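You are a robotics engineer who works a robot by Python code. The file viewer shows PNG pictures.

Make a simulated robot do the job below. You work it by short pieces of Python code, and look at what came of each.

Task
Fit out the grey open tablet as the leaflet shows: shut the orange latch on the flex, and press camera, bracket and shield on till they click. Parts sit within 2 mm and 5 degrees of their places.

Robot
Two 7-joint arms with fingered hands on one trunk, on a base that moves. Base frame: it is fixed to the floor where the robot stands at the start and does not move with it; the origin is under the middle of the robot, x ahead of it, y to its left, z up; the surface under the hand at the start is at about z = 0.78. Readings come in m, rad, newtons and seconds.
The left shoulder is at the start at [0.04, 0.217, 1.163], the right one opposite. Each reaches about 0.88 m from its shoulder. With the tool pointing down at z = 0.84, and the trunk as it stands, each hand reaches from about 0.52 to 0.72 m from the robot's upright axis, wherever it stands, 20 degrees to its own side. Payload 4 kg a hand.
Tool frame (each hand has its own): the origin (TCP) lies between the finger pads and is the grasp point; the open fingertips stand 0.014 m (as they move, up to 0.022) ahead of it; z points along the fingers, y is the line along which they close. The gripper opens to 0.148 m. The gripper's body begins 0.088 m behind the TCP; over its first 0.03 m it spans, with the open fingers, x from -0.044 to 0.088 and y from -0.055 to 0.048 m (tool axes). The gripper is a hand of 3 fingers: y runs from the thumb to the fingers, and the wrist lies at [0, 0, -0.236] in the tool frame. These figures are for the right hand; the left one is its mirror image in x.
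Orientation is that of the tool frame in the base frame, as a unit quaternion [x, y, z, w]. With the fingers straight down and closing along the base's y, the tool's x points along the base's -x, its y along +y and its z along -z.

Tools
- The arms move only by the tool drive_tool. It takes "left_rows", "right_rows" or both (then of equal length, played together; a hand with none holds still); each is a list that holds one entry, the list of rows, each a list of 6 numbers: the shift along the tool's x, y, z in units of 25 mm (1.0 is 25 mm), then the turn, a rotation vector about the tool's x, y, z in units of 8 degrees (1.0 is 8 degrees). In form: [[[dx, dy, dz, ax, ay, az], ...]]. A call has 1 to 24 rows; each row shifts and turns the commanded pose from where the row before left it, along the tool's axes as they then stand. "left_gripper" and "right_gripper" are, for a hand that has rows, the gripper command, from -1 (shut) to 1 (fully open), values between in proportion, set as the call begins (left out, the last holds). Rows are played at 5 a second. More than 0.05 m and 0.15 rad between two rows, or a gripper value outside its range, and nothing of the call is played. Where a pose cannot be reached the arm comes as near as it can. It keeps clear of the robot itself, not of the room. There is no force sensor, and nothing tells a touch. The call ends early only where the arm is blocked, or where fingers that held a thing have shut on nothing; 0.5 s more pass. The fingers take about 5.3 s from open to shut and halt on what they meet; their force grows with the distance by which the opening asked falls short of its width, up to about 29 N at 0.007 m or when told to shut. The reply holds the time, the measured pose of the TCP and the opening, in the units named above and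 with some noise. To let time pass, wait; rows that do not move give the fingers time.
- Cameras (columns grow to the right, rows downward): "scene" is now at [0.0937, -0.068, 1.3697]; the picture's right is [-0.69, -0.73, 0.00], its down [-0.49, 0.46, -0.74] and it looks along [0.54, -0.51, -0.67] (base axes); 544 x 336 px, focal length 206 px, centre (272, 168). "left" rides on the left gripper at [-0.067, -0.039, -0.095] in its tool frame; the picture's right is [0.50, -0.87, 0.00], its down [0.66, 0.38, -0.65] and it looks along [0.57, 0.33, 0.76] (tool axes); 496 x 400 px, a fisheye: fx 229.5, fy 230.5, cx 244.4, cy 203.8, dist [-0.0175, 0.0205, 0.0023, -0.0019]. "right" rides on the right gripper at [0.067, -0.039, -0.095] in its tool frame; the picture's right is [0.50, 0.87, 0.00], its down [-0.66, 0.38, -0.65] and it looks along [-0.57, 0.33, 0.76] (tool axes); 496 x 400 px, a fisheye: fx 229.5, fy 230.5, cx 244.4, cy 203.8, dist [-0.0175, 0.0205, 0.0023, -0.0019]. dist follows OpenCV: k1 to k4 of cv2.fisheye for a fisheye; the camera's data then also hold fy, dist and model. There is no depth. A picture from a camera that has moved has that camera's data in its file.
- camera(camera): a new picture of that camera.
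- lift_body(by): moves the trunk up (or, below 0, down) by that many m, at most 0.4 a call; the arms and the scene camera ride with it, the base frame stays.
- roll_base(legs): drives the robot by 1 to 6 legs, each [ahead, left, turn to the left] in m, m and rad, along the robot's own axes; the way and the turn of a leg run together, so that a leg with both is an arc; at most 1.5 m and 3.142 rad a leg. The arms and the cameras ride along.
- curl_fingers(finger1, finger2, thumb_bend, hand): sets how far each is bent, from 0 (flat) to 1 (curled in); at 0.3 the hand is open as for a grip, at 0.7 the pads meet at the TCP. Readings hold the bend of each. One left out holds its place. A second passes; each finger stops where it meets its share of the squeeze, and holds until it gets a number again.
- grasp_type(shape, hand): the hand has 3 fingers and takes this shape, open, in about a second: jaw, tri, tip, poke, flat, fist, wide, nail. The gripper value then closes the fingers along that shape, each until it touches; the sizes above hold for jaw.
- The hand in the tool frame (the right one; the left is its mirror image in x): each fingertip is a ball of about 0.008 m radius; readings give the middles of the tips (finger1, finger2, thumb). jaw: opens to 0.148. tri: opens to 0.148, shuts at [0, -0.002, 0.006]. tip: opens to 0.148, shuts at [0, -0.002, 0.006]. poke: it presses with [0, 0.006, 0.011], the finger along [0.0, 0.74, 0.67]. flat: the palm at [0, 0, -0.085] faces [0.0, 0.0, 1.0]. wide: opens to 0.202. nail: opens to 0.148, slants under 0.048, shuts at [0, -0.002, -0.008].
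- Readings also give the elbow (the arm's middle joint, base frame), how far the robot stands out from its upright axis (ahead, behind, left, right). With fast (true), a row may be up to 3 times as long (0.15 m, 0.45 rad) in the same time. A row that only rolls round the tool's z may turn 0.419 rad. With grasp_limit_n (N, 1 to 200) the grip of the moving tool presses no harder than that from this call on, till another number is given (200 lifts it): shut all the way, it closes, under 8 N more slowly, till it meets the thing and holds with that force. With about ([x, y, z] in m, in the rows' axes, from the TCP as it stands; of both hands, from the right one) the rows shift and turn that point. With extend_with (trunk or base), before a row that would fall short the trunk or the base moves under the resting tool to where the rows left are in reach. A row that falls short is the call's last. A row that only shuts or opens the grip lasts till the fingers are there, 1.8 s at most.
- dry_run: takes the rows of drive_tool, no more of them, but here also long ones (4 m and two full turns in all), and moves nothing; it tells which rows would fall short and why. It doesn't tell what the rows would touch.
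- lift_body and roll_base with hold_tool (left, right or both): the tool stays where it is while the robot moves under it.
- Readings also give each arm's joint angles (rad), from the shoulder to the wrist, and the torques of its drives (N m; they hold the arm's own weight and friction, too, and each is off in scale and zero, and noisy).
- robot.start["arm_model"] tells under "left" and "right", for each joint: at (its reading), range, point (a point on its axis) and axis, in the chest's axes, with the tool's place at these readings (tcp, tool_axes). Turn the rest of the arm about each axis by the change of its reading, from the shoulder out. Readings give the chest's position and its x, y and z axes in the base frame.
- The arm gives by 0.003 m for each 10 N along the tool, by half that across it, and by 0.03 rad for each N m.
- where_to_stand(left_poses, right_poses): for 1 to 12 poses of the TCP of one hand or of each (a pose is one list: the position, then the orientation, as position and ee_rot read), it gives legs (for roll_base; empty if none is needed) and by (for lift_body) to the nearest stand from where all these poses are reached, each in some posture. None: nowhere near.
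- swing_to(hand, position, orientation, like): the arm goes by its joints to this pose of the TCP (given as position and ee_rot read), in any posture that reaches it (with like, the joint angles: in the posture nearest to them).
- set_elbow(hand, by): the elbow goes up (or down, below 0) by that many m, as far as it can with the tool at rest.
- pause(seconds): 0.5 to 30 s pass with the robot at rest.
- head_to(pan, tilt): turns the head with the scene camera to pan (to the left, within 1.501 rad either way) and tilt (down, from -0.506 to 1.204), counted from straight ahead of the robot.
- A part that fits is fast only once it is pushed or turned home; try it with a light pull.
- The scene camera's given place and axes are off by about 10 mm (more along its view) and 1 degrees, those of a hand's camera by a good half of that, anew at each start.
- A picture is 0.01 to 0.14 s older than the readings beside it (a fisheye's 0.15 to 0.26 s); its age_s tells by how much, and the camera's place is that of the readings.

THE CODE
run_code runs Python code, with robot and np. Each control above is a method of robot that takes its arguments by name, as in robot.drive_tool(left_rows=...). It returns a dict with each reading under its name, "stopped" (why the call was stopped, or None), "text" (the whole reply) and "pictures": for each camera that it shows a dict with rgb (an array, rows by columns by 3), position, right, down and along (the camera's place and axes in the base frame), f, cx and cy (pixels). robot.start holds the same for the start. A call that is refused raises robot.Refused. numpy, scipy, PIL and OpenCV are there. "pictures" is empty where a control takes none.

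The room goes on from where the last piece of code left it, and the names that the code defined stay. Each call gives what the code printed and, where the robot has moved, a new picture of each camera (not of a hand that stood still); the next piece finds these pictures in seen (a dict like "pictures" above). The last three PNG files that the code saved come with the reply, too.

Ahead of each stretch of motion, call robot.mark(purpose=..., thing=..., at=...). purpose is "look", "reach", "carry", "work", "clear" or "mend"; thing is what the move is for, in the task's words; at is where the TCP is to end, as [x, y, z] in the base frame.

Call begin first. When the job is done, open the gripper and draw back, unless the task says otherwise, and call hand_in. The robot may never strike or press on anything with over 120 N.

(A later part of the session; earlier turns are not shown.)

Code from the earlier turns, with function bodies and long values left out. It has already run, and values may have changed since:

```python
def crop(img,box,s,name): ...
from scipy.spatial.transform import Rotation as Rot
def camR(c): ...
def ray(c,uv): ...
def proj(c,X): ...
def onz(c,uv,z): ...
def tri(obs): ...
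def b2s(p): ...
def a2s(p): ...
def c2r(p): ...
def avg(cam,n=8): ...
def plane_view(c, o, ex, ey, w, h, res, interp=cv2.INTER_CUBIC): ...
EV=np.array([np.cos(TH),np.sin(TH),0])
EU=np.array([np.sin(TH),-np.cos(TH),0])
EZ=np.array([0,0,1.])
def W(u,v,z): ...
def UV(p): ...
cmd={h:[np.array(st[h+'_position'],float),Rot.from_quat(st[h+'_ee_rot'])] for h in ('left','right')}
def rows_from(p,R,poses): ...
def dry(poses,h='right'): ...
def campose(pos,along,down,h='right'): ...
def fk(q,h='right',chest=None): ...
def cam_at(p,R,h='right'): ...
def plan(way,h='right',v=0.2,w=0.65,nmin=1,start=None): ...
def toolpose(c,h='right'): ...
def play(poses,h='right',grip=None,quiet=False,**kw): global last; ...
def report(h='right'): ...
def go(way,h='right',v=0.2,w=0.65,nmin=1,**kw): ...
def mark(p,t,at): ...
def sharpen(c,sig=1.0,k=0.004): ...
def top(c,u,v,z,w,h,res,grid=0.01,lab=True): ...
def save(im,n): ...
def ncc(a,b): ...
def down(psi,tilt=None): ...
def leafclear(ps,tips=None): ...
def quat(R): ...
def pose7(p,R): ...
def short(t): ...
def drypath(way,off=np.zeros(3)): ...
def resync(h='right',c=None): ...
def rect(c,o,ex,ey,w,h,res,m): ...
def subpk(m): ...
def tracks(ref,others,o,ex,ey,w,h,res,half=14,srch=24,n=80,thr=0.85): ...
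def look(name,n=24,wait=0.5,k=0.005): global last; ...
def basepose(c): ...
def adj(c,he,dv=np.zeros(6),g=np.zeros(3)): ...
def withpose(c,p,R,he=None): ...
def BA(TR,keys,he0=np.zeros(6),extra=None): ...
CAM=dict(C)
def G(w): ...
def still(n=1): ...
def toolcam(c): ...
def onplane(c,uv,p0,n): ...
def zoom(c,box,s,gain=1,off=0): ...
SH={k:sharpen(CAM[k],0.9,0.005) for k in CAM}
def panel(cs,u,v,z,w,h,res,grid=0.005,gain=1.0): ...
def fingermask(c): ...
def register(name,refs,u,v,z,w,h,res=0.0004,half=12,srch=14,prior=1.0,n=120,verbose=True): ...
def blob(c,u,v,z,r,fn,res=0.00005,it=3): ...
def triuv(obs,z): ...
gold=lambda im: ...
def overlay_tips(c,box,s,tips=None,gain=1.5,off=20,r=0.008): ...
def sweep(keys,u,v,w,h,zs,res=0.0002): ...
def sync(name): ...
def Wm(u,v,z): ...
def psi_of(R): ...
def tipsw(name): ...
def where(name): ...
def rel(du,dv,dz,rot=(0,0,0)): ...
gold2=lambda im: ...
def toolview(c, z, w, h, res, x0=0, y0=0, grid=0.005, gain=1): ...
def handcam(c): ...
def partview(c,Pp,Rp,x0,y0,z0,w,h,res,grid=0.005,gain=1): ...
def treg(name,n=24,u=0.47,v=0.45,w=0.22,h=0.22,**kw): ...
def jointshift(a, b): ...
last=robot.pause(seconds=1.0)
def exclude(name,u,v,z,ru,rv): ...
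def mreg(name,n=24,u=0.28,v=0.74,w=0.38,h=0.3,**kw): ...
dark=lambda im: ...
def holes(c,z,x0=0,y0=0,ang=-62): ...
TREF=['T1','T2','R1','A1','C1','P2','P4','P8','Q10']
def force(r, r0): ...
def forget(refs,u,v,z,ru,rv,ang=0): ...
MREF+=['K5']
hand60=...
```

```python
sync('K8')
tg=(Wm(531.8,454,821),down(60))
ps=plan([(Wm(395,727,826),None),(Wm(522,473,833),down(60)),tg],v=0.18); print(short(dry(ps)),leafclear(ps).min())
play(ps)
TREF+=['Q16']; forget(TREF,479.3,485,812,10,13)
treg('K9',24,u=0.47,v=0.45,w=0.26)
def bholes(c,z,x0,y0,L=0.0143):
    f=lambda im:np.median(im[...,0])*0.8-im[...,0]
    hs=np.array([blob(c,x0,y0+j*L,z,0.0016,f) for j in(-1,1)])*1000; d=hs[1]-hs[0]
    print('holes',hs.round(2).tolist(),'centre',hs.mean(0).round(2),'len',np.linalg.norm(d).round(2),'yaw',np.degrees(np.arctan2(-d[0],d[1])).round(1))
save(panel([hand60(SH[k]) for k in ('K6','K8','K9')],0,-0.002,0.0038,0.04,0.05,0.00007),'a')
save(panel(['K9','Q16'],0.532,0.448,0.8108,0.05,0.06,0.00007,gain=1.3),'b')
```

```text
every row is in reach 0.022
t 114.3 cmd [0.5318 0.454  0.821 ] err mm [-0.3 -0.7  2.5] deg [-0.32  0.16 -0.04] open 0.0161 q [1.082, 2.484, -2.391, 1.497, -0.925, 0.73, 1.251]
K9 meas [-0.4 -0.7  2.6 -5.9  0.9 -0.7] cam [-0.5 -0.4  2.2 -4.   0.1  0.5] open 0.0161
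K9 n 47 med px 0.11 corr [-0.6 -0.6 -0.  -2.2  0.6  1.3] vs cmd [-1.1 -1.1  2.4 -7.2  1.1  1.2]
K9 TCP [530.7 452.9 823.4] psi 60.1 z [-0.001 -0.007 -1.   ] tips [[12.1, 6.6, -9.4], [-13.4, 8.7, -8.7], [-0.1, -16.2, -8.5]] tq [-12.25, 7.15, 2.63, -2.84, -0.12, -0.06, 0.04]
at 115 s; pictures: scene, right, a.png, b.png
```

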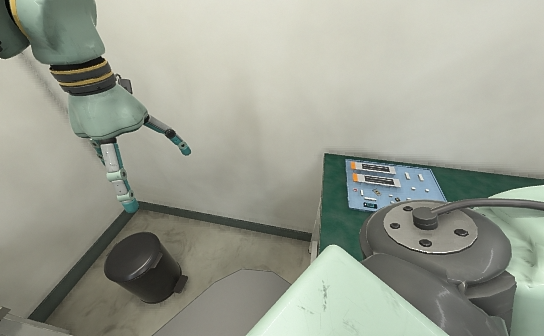

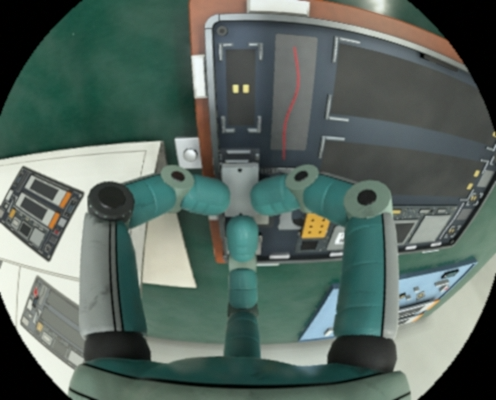

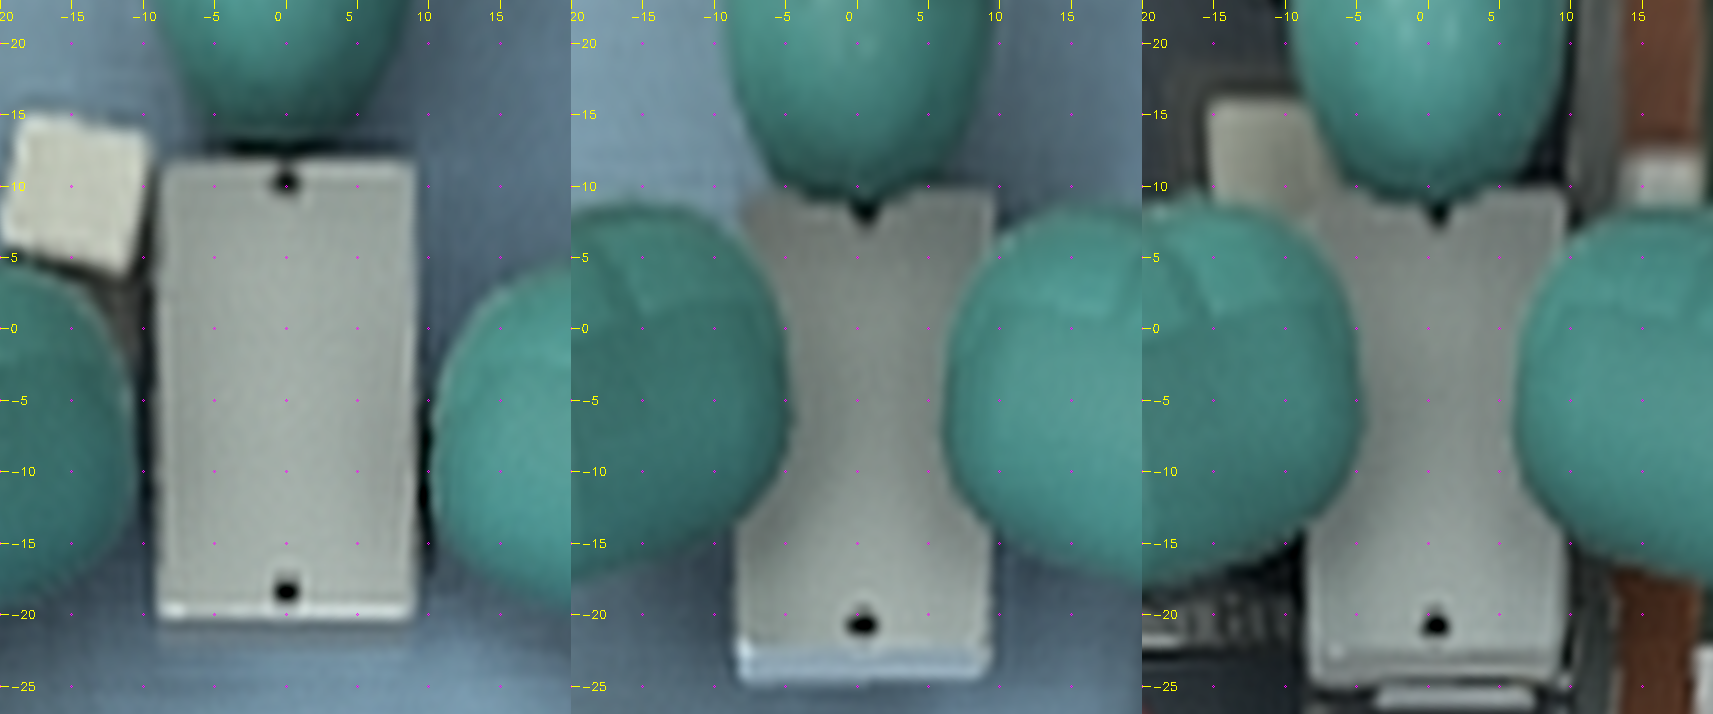

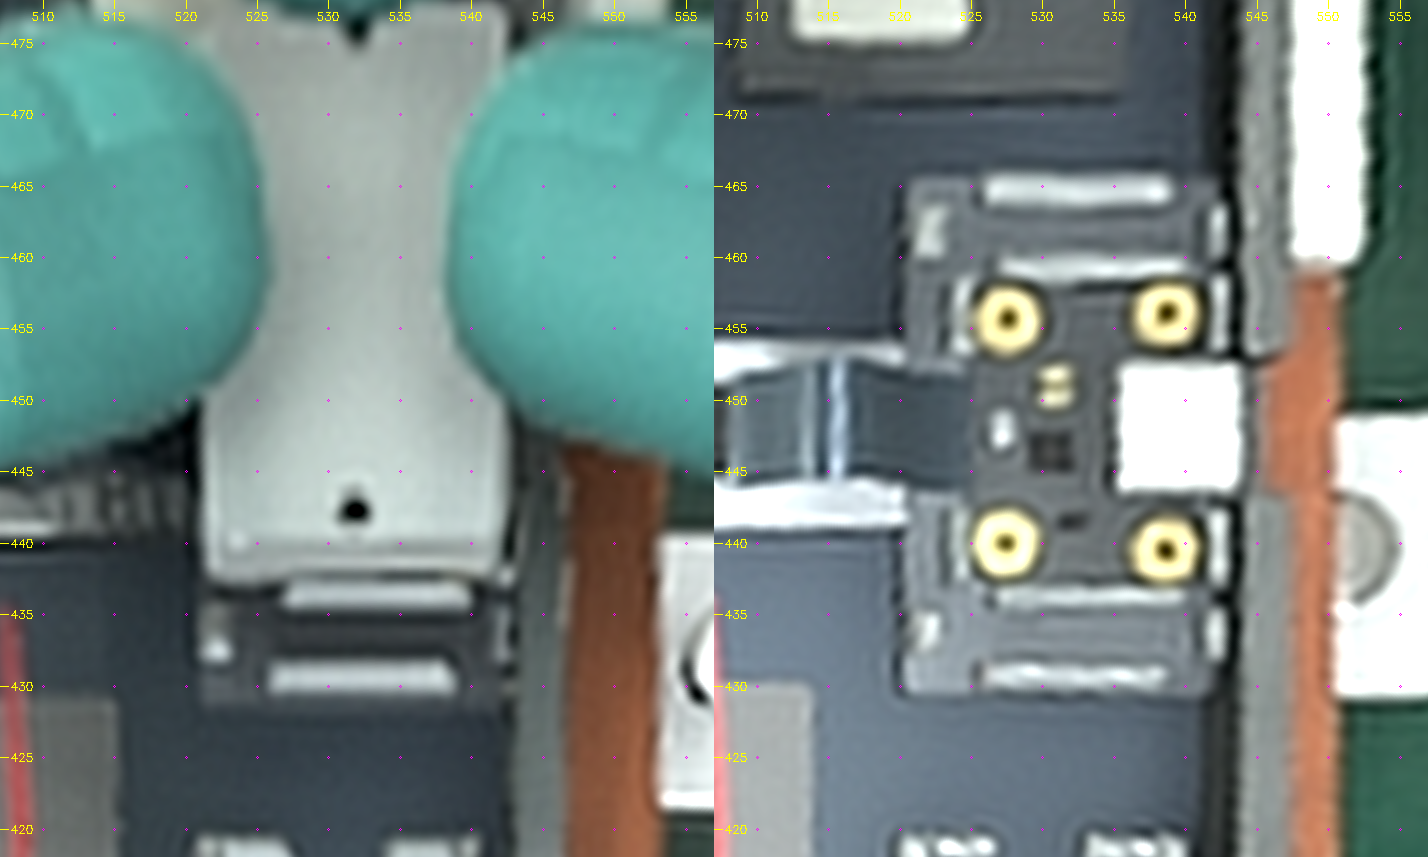

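```python
sync('K9')
go([(Wm(531.6,453.9,818),down(60)),(Wm(531.6,453.9,814),None)],v=0.018)
treg('K10',24,u=0.47,v=0.45,w=0.26)
save(panel(['K10'],0.532,0.448,0.8108,0.05,0.06,0.00007,gain=1.4),'a')
```

```text
t 115.8 cmd [0.5316 0.4539 0.814 ] err mm [1.7 1.4 0.3] deg [-0.1   0.13 -0.04] open 0.0161 q [1.108, 2.475, -2.409, 1.482, -0.925, 0.717, 1.251]
K10 meas [ 1.4  1.2  0.2 -1.7  2.3 -0.7] cam [0.4 0.5 1.1 3.3 3.3 0.1] open 0.0161
K10 n 38 med px 0.1 corr [-0.8 -0.5 -0.5 -1.5  0.7  1.4] vs cmd [ 0.1  0.4  0.1 -0.7  3.5  1.1]
K10 TCP [531.7 454.3 814.1] psi 60.1 z [-0.004 -0.001 -1.   ] tips [[12.1, 6.6, -9.4], [-13.4, 8.7, -8.7], [-0.1, -16.2, -8.5]] tq [-12.14, 7.69, 2.76, -2.21, -0.1, -0.06, 0.06]
at 116 s; pictures: scene, right, a.png
```

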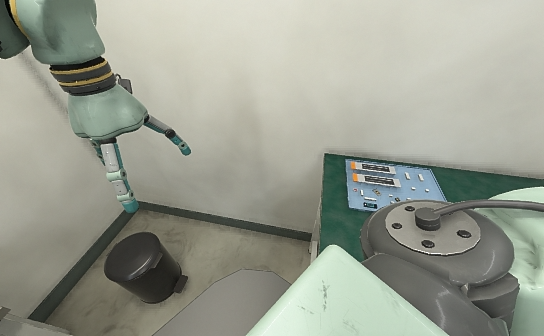

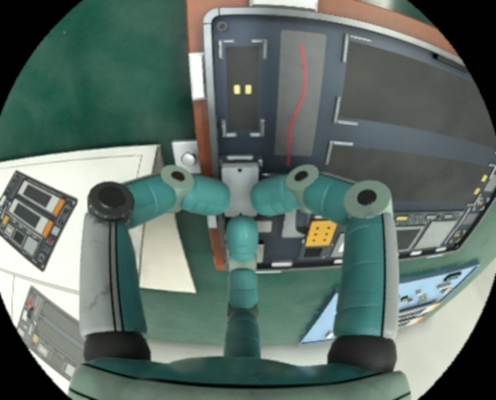

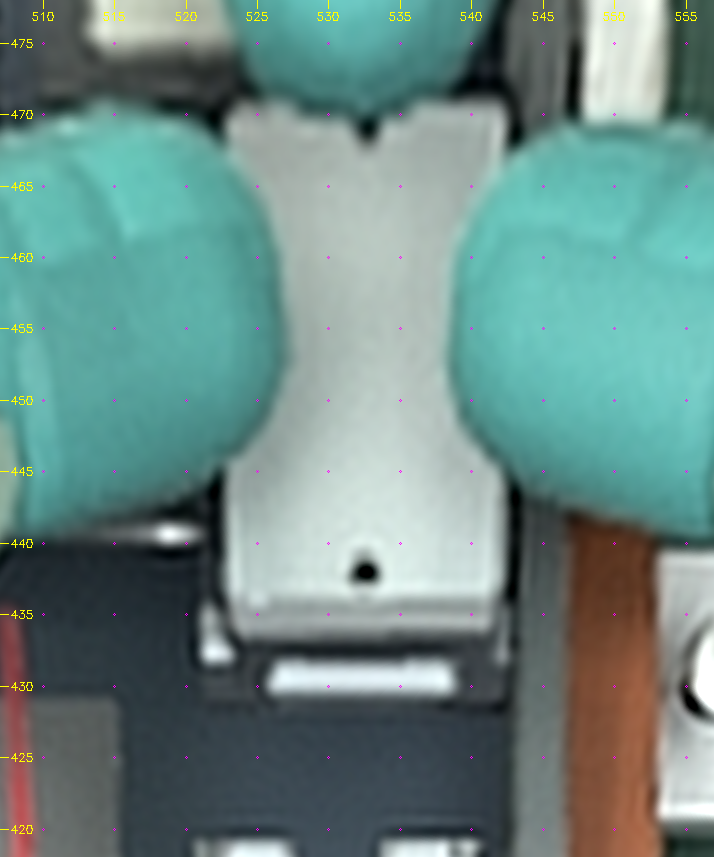

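```python
go([rel(-0.2,-0.1,-2.7)],v=0.01,nmin=1)
treg('K11',16,u=0.47,v=0.45,w=0.26)
mark('clear','bracket',cmd['right'][0])
play(still(1),grip=G(0.026))
treg('K12',24,u=0.47,v=0.45,w=0.26); bholes(CAM['K12'],0.8144,0.5323,0.4477)
save(panel(['K11','K12'],0.532,0.448,0.8108,0.05,0.06,0.00007,gain=1.4),'a')
```

```text
t 117.5 cmd [0.5314 0.4538 0.8113] err mm [ 0.1  0.9 -0.4] deg [-0.1   0.13 -0.04] open 0.0161 q [1.115, 2.471, -2.416, 1.48, -0.925, 0.71, 1.255]
K11 meas [ 0.1  0.9 -0.4 -1.7  2.3 -0.7] cam [-0.1  1.1  0.4  3.9  1.4 -0.1] open 0.0161
K11 n 41 med px 0.1 corr [-0.1 -0.8  0.  -0.7 -0.7  1.9] vs cmd [-0.1  0.2  0.   0.4  1.1  1.5]
K11 TCP [531.3 454.  811.3] psi 60.1 z [-0.001  0.    -1.   ] tips [[12.1, 6.6, -9.4], [-13.4, 8.7, -8.7], [-0.1, -16.2, -8.5]] tq [-11.46, 6.44, 2.42, -2.13, -0.2, -0.03, 0.0]
t 118.9 cmd [0.5314 0.4538 0.8113] err mm [-0.   1.2 -0.2] deg [-0.1   0.13 -0.04] open 0.0264 q [1.115, 2.471, -2.416, 1.48, -0.925, 0.71, 1.255]
K12 meas [-0.7  0.7  0.4 -3.7  2.6 -0.7] cam [ 1.1 -0.1 -0.3  0.3  0.4 -1.5] open 0.0267
K12 n 53 med px 0.12 corr [ 0.   0.2  0.6 -0.3  1.5  2.3] vs cmd [ 0.2  0.5  0.7 -2.   2.9  1.2]
K12 TCP [531.6 454.3 812. ] psi 60.1 z [-0.003 -0.002 -1.   ] tips [[19.2, 11.9, -8.4], [-17.4, 9.9, -8.2], [0.2, -21.2, -8.6]] tq [-11.11, 6.39, 2.07, -2.43, -0.21, -0.12, -0.05]
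holes [[532.06, 433.4], [532.33, 464.64]] centre [532.19 449.02] len 31.24 yaw -0.5
at 119 s; pictures: scene, right, a.png
```

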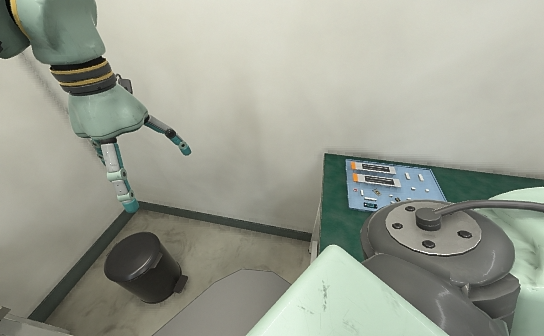

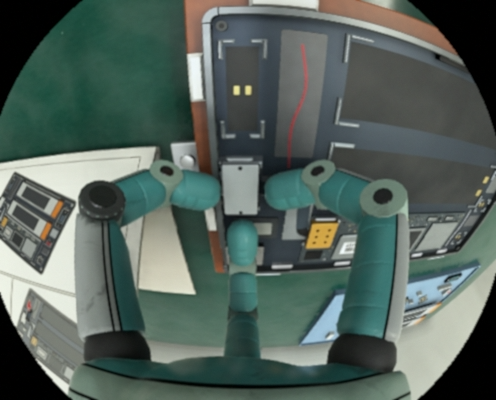

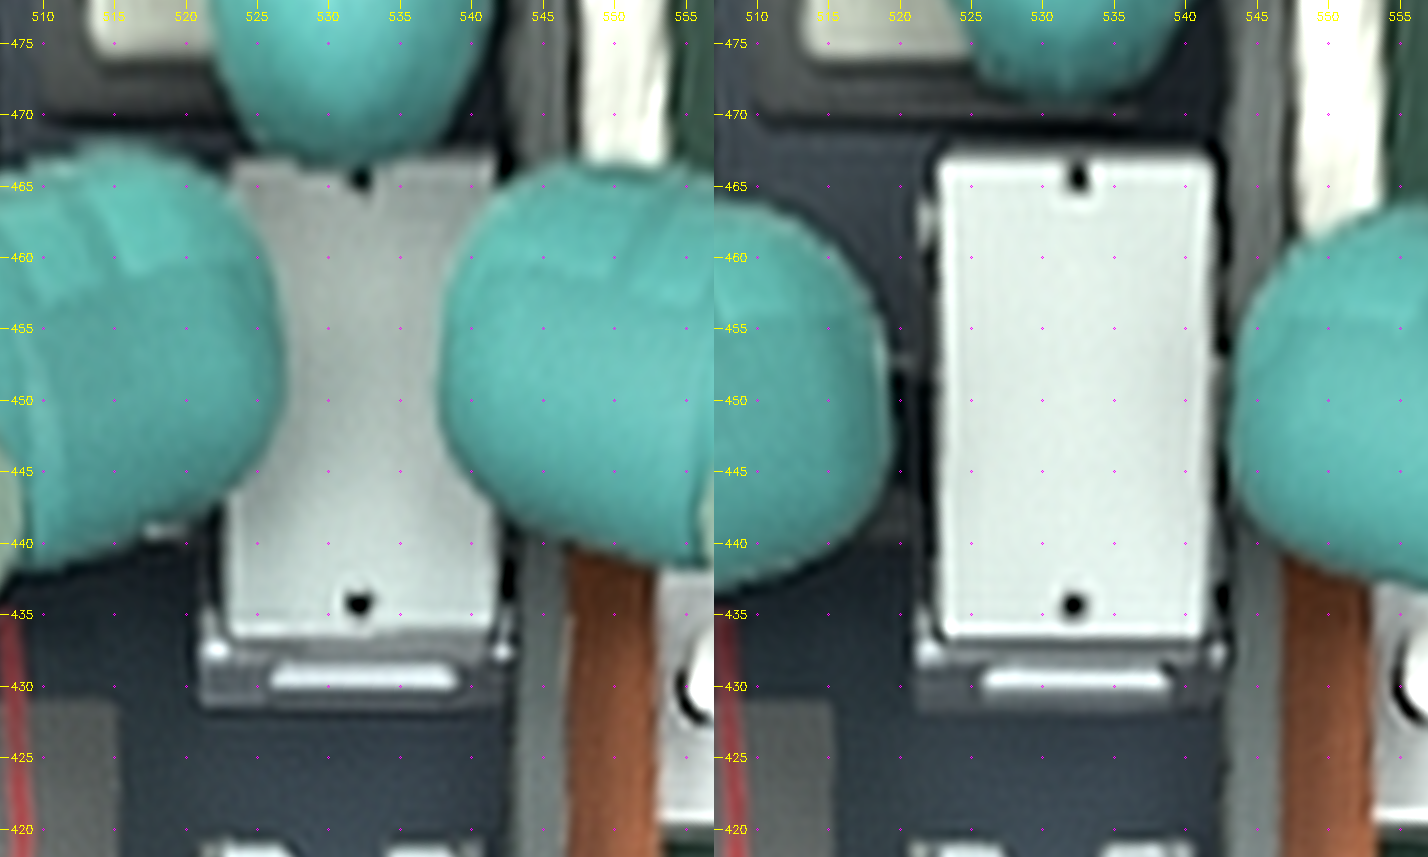

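```python
mark('work','bracket',Wm(532.3,447.7,812))
go([rel(0,0,6),rel(0.5,-6.3,7.5)],v=0.04,quiet=True)
r0=play(still(1),grip=G(0.0035),quiet=True); print(r0['right_opening'])
go([rel(0,0,-12.8)],v=0.012)
treg('K13',16,u=0.47,v=0.45,w=0.26); print(force(last,r0))
tg=rel(-8,22,28)
mark('clear','bracket',tg[0])
go([rel(0,0,12)],v=0.04,quiet=True)
go([tg],v=0.06,nmin=4,grip=G(0.03),quiet=True)
treg('K14',24,u=0.47,v=0.45,w=0.26)
save(panel(['K12','K13','K14'],0.532,0.448,0.8108,0.04,0.055,0.00007,gain=1.4),'a')
holes(CAM['K14'],0.8124,0.4792,0.4851,0); holes(CAM['K12'],0.8124,0.4792,0.4851,0)
for k in ('K12','K14'): print(UV(CAM[k]['position']))
```

```text
0.0028
t 123.4 cmd [0.5319 0.4475 0.806 ] err mm [0.9 0.7 5.1] deg [ 0.1  -0.13 -0.19] open 0.0052 q [1.121, 2.478, -2.426, 1.478, -0.922, 0.705, 1.246]
K13 meas [ 0.7  0.8  5.2  1.7 -2.3 -3.3] cam [ 0.9  0.3  5.1  3.8 -0.8  0.2] open 0.0051
K13 n 49 med px 0.12 corr [ 0.1  0.3  0.3 -2.5  0.1  2.1] vs cmd [ 0.9  0.9  5.4  0.2 -1.4  0.5]
K13 TCP [532.8 448.4 811.4] psi 60.0 z [ 0.001  0.    -1.   ] tips [[8.3, 5.5, -9.1], [-7.9, 5.1, -8.5], [-0.1, -10.1, -8.9]] tq [-9.01, 4.29, 0.21, -0.89, -0.33, -0.14, 0.03]
[-1.3  1.3 15.4]
K14 meas [-0.7  0.3 -1.3  0.6  4.   1.2] cam [ 0.5  0.1 -2.3  2.9  2.1  0.5] open 0.0293
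K14 n 59 med px 0.09 corr [-0.1  0.6  0.7 -1.8 -0.4  0.8] vs cmd [-0.2  0.8 -1.1 -0.   2.6  1.6]
K14 TCP [523.7 470.3 832.9] psi 60.1 z [-0.003 -0.    -1.   ] tips [[20.4, 11.7, -8.6], [-20.0, 11.8, -8.1], [-0.3, -22.8, -7.8]] tq [-11.14, 8.81, 2.65, -2.6, -0.15, -0.1, -0.01]
code30:47: RuntimeWarning: invalid value encountered in scalar divide
  wv=np.clip(fn(im),0,None)*(np.hypot(a[None],a[:,None])<r); u+=(wv.sum(0)@a)/wv.sum(); v-=(wv.sum(1)@a)/wv.sum()
centre [nan nan] dx nan nan dy nan nan
centre [479.01 486.32] dx 8.08 0.8 dy 11.98 0.5
[0.5293 0.3753 0.9096]
[0.5214 0.3911 0.9304]
at 127 s; pictures: scene, right, a.png
```

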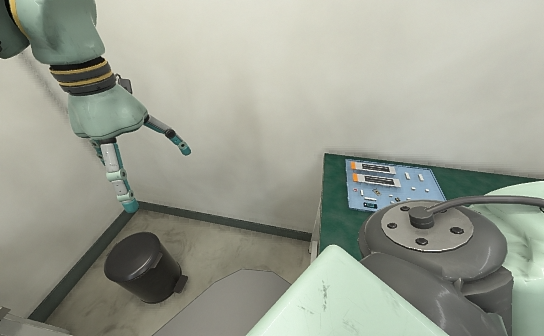

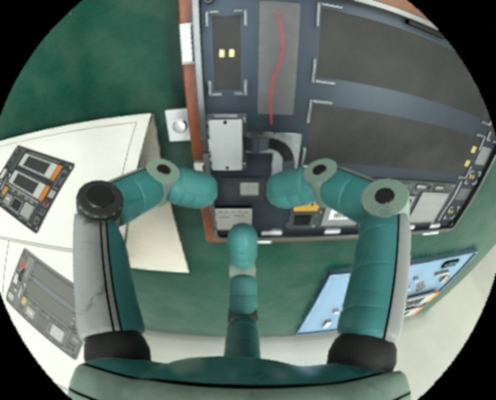

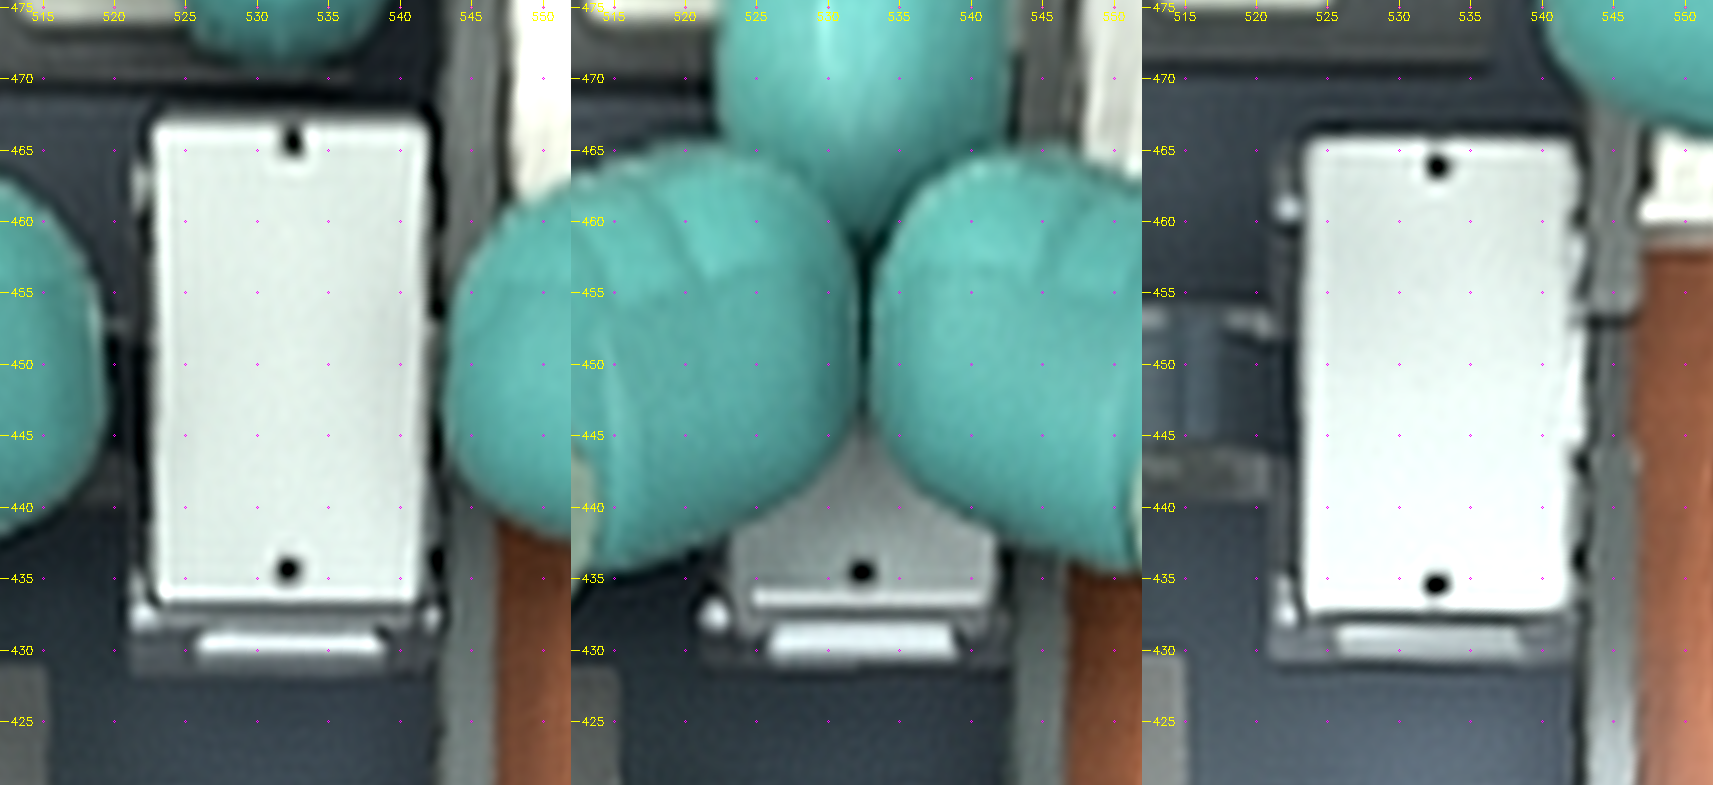

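```python
TREF+=['K14']; forget([k for k in TREF if k!='K14'],532.3,447.7,812,11,18)
white=lambda im:im.min(-1)-130
for v,z in [(0.6575,0.793),(0.689,0.80)]:
    print(triuv([(k,blob(CAM[k],0.353,v,z,0.0045,white,it=5)) for k in ('M1','M3','K1','K2','K6','Q1') if not(k=='Q1' and v<0.66)],z))
save(panel(['M1','M3','K6'],0.355,0.675,0.795,0.05,0.07,0.0001),'a')
save(panel(['M1','Q4'],0.16,0.68,0.789,0.13,0.12,0.00014,0.01),'b')
save(panel(['M1','K6','M3'],0.263,0.693,0.79,0.06,0.06,0.0001),'c')
```

```text
(array([353.65, 657.67, 791.81]), [array([-0.7, -0.4]), array([3.2, 2.4]), array([ 2.1, -1.4]), array([ 1.9, -1.4]), array([ 2.5, -1. ])])
(array([353.84, 688.95, 799.61]), [array([-0.4,  0.2]), array([ 0.1, -0.3]), array([0.1, 0. ]), array([-0.1, -0.1]), array([-0. ,  0.1]), array([0.1, 0. ])])
at 127 s; pictures: a.png, b.png, c.png
```

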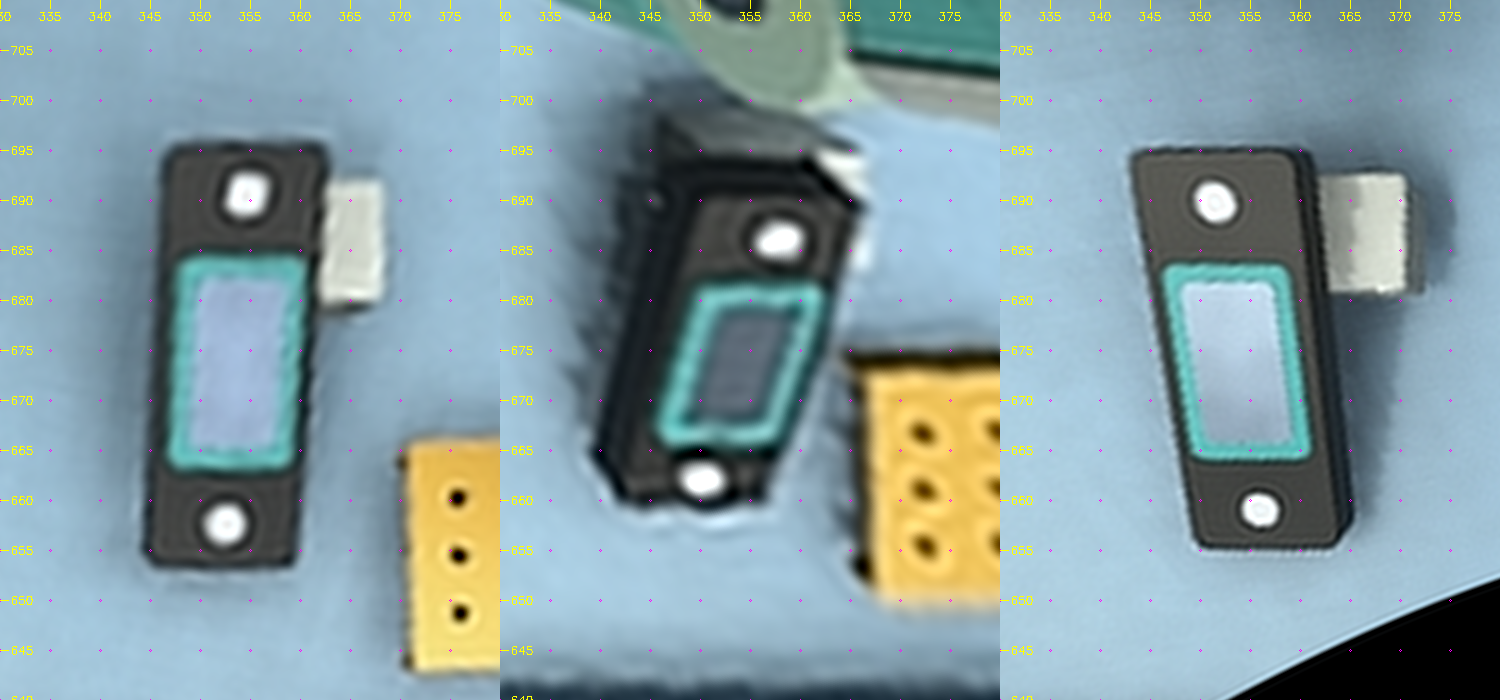

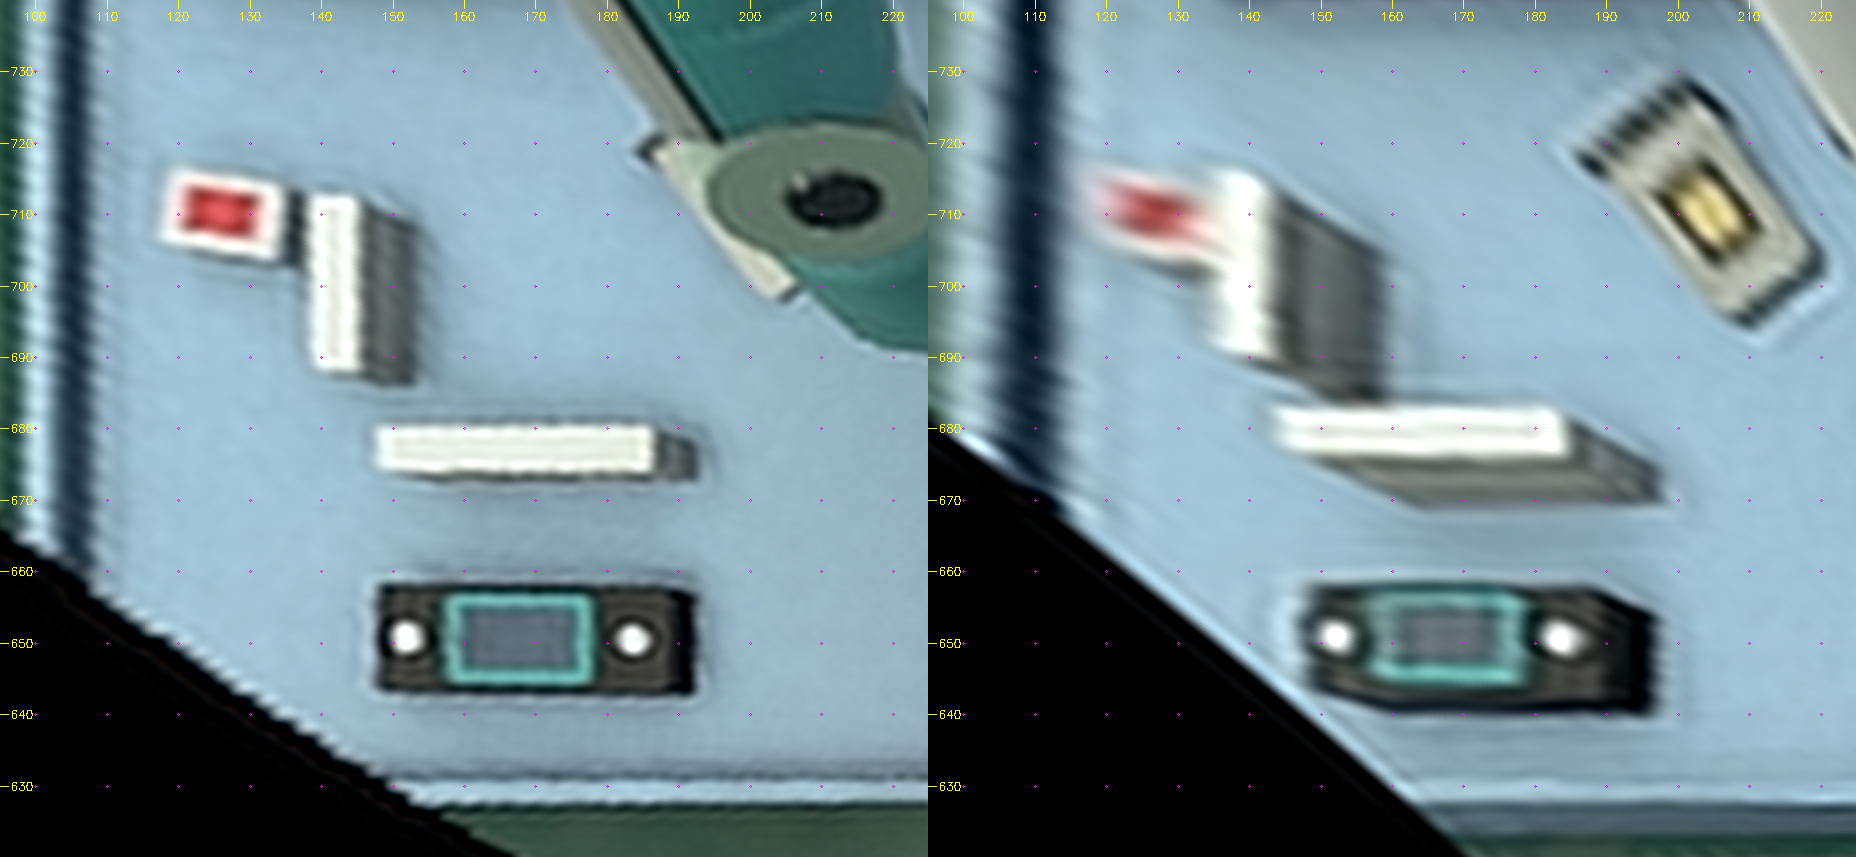

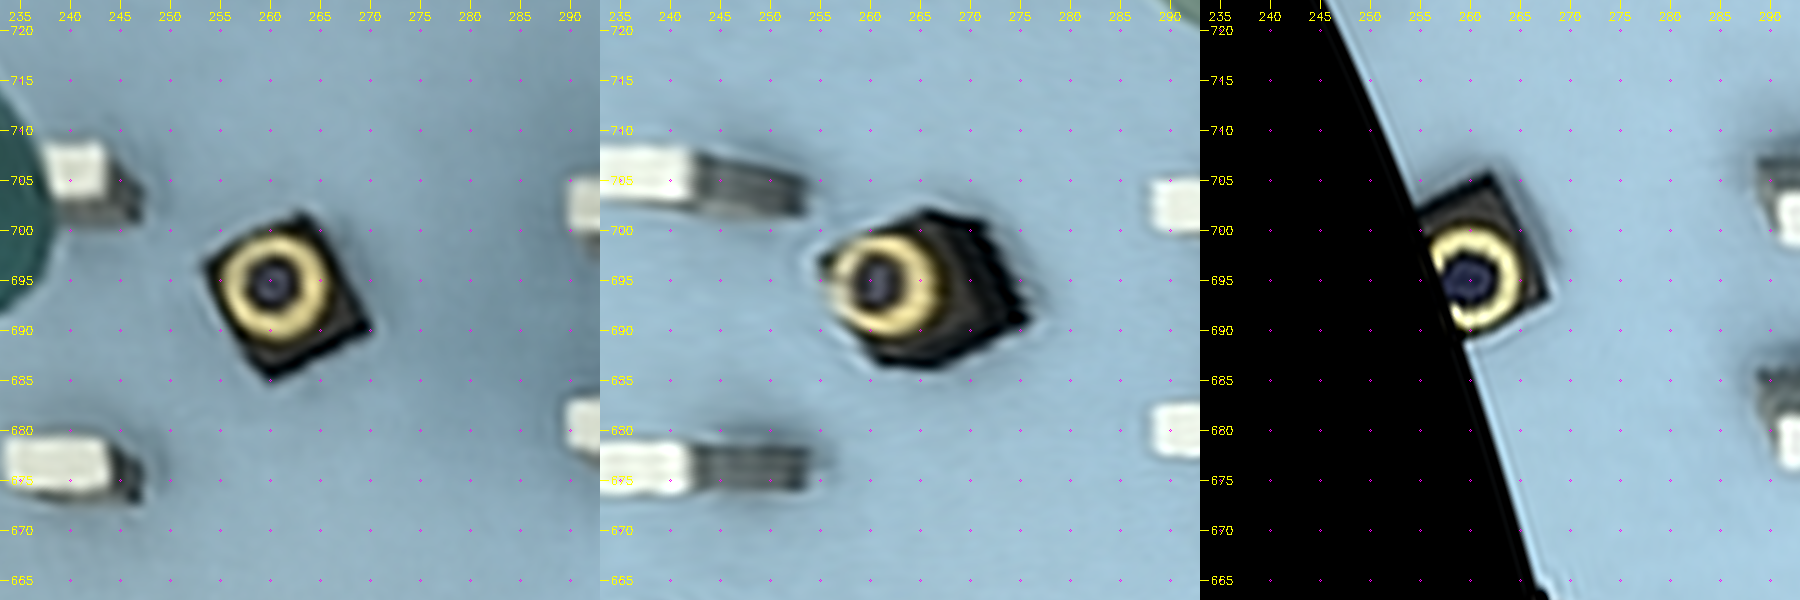

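```python
pts=[]
for (u,v,z),ks in [((0.355,0.658,0.792),('K1','K2','K6','Q2','Q5','Q7')),((0.354,0.689,0.7996),('K1','K2','K6','Q2','Q5','Q7'))]:
    Xp,res=triuv([(k,blob(CAM[k],u,v,z,0.004,white,it=5)) for k in ks],z); print(Xp,res); pts.append(Xp)
d=pts[1]-pts[0]; Lh=np.linalg.norm(d); yaw=np.degrees(np.arctan2(-d[0],d[1])); pit=np.degrees(np.arcsin(d[2]/Lh)); print(Lh,yaw,pit)
cB=Wm(*(pts[0]+pts[1])/2)
def Rpart(yaw,pit,roll=0): return Rot.from_rotvec(EZ*np.radians(yaw))*Rot.from_rotvec(EU*np.radians(pit))*Rot.from_rotvec(EV*np.radians(roll))
best=[]
for roll in np.arange(-12,13,2):
    for dz in (-0.0006,-0.0003,0):
        ims=[partview(CAM[k],cB,Rpart(yaw,pit,roll),0,0,dz,0.0135,0.024,0.0001,0) for k in ('K1','K6','Q5','Q7')]
        g=[(i[...,1].astype(float)-i[...,0])[...,None] for i in ims]
        best.append((round(np.mean([ncc(g[0],g[2]),ncc(g[1],g[3])]),3),int(roll),dz))
print(sorted(best)[::-1][:6])
save(np.hstack([partview(SH[k],cB,Rpart(yaw,pit,sorted(best)[-1][1]),0,0,0,0.04,0.06,0.0001) for k in ('K1','K6','Q5','Q9')]),'a')
```

```text
[353.82 658.31 790.33] [array([0.1, 0.1]), array([ 0. , -0.1]), array([0.1, 0.1]), array([ 0. , -0.1]), array([-0.1, -0. ]), array([-0. ,  0.1])]
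[353.81 688.97 799.44] [array([0., 0.]), array([-0.2, -0.2]), array([-0.1,  0. ]), array([ 0.1, -0. ]), array([0., 0.]), array([0. , 0.1])]
31.98480576773924 0.018687468193523123 16.54825316669938
[(np.float64(0.956), 0, 0), (np.float64(0.953), 2, 0), (np.float64(0.951), -2, 0), (np.float64(0.943), 4, 0), (np.float64(0.937), -4, 0), (np.float64(0.926), 6, 0)]
at 127 s; pictures: a.png
```

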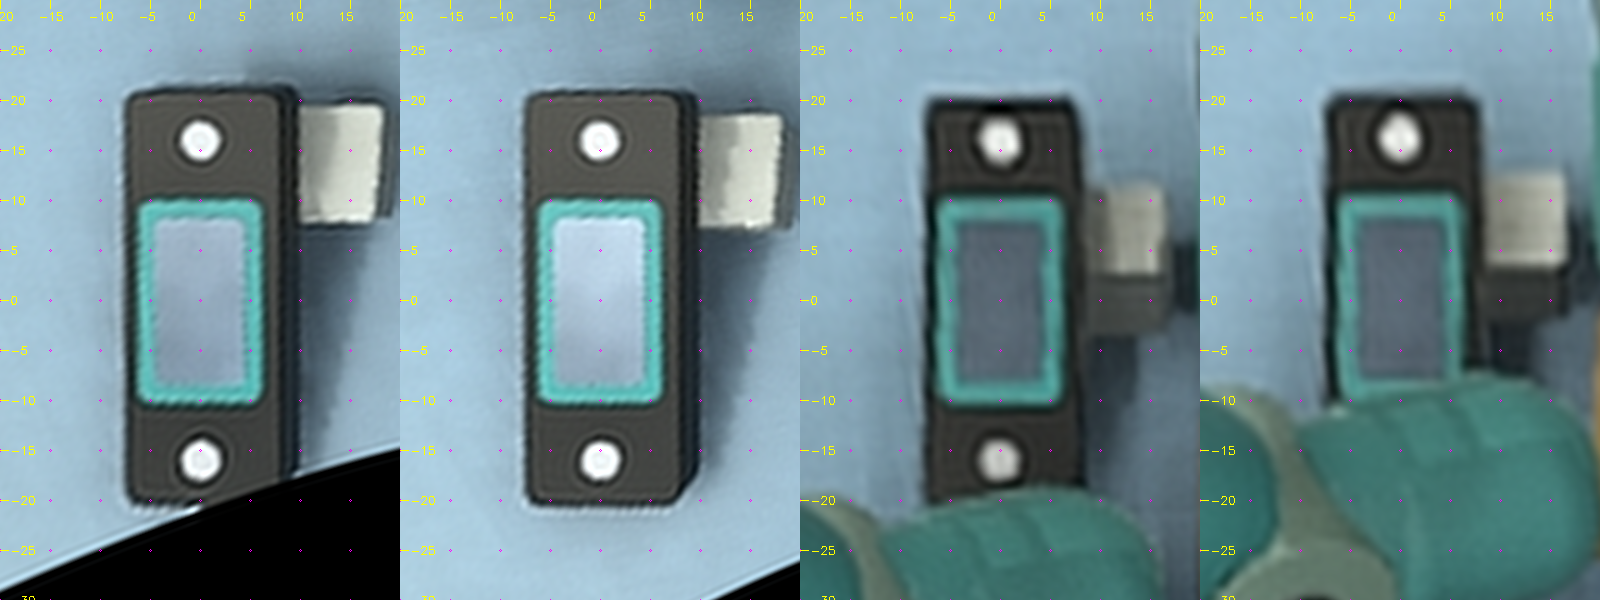

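```python
RB=Rpart(0,16.5); RhB=RB*down(60)
gB=cB+RB.apply(Wm(0,10.5,-4.0)); nB=RB.apply(EZ)
sync('K14')
ps=plan([(gB+Wm(15,-25,30),RhB),(gB+nB*0.010,None)],v=0.18); print(short(dry(ps)),leafclear(ps).min())
mark('reach','speaker',gB)
play(ps,grip=G(0.024))
MREF=['M1','M3','N1','M0','Q4','Q7','Q9','K1','K2','K6']; forget(['Q7'],394.5,761.5,788,10,17); forget(['Q7'],383,654.5,788,10,13); forget(['K6'],383.5,748,788,10,17,12); forget(['M1','M3','N1','M0'],353,674,795,9,22)
mreg('S1',16)
save(partview(SH['S1'],cB,RB,0,0,0,0.06,0.07,0.0001),'a')
```

```text
every row is in reach 0.027
t 128.9 cmd [0.3538 0.682  0.8036] err mm [ 2.3  1.1 -1.3] deg [ 0.01  0.05 -0.03] open 0.0237 q [0.616, 2.072, -1.95, 1.709, -0.703, 0.115, 1.909]
S1 meas [ 2.4  1.1 -1.6  1.8 -1.3 -0.9] cam [ 2.1  1.6 -1.3  3.2  0.1 -1.8] open 0.0237
S1 n 46 med px 0.12 corr [ 0.2  0.3  0.6 -1.2 -1.3 -0.2] vs cmd [ 2.4  1.6 -0.9  1.3 -1.9 -1.5]
S1 TCP [356.2 683.6 802.7] psi 61.0 z [ 0.002  0.285 -0.958] tips [[17.6, 9.7, -8.7], [-16.9, 9.8, -7.9], [-0.2, -20.1, -7.3]] tq [-2.89, 16.79, 2.26, -1.84, -0.13, -0.32, 0.0]
at 129 s; pictures: scene, right, a.png
```

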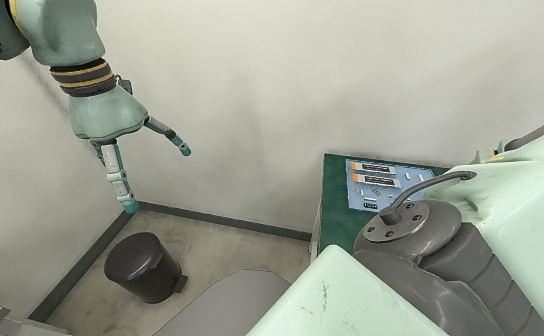

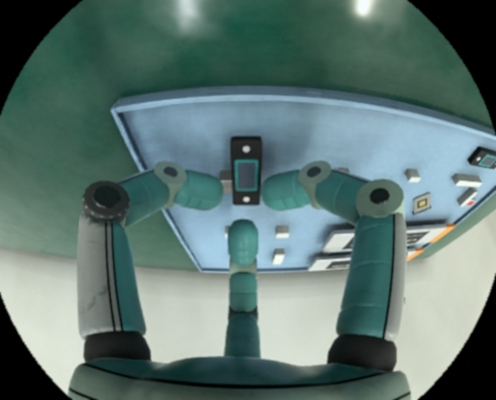

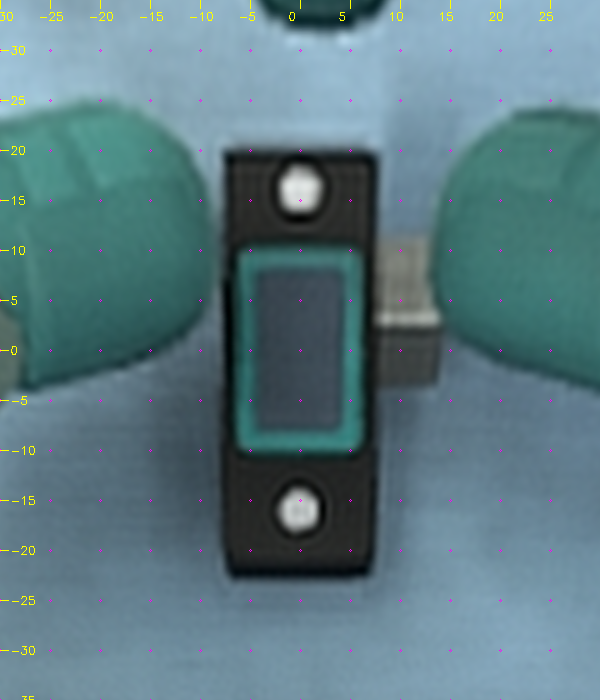

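```python
gB=cB+RB.apply(Wm(0,10.0,-4.0))
MREF+=['S1']; sync('S1')
go([(gB+nB*0.006,RhB),(gB,None)],v=0.02)
mreg('S2',12); print((UV(RB.inv().apply(CAM['S2']['tp']-cB))*1000).round(1))
save(partview(SH['S2'],cB,RB,0,0,0,0.06,0.07,0.0001),'a')
```

```text
t 130.3 cmd [0.3538 0.6844 0.7939] err mm [-1.5 -1.1  0.5] deg [ 0.1  -0.08 -0.05] open 0.0237 q [0.611, 2.049, -1.958, 1.707, -0.691, 0.089, 1.92]
S2 meas [-1.4 -1.1  0.4  1.8 -1.3 -0.9] cam [-0.5 -1.5  1.4  1.1 -0.9 -1.6] open 0.0237
S2 n 35 med px 0.11 corr [ 0.2  0.7 -0.4 -1.4 -0.6 -0.4] vs cmd [-0.7 -0.6  0.5  0.  -1.7 -1.6]
S2 TCP [353.1 683.8 794.4] psi 60.9 z [ 0.002  0.284 -0.959] tips [[17.6, 9.7, -8.7], [-16.9, 9.8, -7.9], [-0.2, -20.1, -7.3]] tq [-2.96, 16.09, 1.86, -1.77, -0.13, -0.28, -0.02]
[-0.7  9.6 -3.4]
at 131 s; pictures: scene, right, a.png
```

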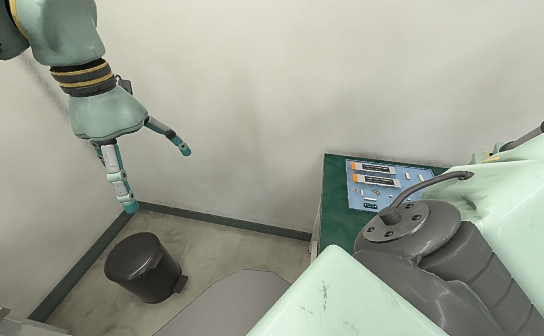

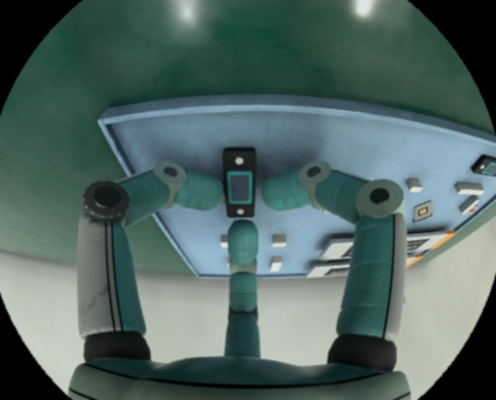

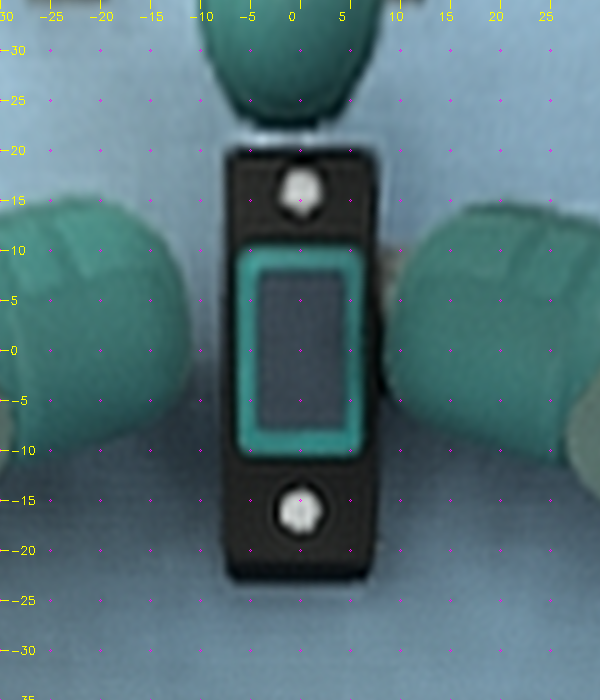

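```python
go([rel(0.9,0.3,-0.7)],nmin=1,grip=-1,grasp_limit_n=5,quiet=True); print(last['right_opening'])
mreg('S3',12)
def screws(c,z,x0,y0,ang=0):
    a=np.radians(ang)
    hs=np.array([blob(c,x0-np.sin(a)*j*0.016,y0+np.cos(a)*j*0.016,z,0.003,lambda im:im.min(-1)-0.5*(im.min(-1).max()+np.percentile(im.min(-1),20)),it=4) for j in(-1,1)])*1000; d=hs[1]-hs[0]
    print('screws',hs.round(2).tolist(),'centre',hs.mean(0).round(2),'len',np.linalg.norm(d).round(2),'yaw',np.degrees(np.arctan2(-d[0],d[1])).round(1)); return hs.mean(0),np.degrees(np.arctan2(-d[0],d[1]))
if last['right_opening']>0.011:
    mark('carry','speaker',Wm(530.5,407,813))
    go([rel(0,-3,16)],v=0.04,nmin=2)
    mreg('S4',16)
    save(panel([hand60(SH[k]) for k in ('S2','S3','S4')],0,-0.008,0.004,0.04,0.06,0.00007),'a')
    for k in ('S3','S4'): screws(hand60(CAM[k]),0.004,0,-0.010)
```

```text
0.0171
S3 meas [-1.1  0.3  0.3  1.8 -1.3 -0.9] cam [-0.3 -1.5  0.9  0.3 -0.7 -1.1] open 0.0167
S3 n 34 med px 0.12 corr [ 0.2  0.3 -0.2  0.1 -0.6  0.1] vs cmd [-0.5 -0.3  0.5  1.1 -1.7 -0.9]
S3 TCP [354.2 684.4 793.7] psi 61.0 z [ 0.002  0.285 -0.959] tips [[15.7, 9.0, -8.3], [-11.7, 7.3, -8.3], [0.1, -16.3, -8.6]] tq [-3.07, 15.97, 1.77, -1.29, -0.14, -0.24, 0.02]
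t 133.0 cmd [0.3547 0.6817 0.8092] err mm [-0.2 -0.7  1.2] deg [ 0.1  -0.08 -0.05] open 0.0159 q [0.59, 2.086, -1.93, 1.731, -0.693, 0.11, 1.908]
S4 meas [-0.2 -0.9  1.2  1.8 -1.3 -0.9] cam [-1.1 -1.9  1.1  1.9  1.2 -1.2] open 0.0159
S4 n 42 med px 0.11 corr [ 0.1  0.5 -1.2 -0.4 -1.9 -0.1] vs cmd [-0.6 -0.9 -0.1  1.5 -2.  -1.1]
S4 TCP [354.1 680.8 809.1] psi 61.0 z [ 0.002  0.285 -0.958] tips [[15.7, 9.0, -8.3], [-11.7, 7.3, -8.3], [0.1, -16.3, -8.6]] tq [-2.71, 17.22, 1.79, -1.52, -0.03, -0.24, 0.04]
screws [[-0.89, -27.66], [-0.82, 3.7]] centre [ -0.86 -11.98] len 31.36 yaw -0.1
screws [[-1.03, -28.65], [-1.12, 3.17]] centre [ -1.07 -12.74] len 31.82 yaw 0.2
at 134 s; pictures: scene, right, a.png
```

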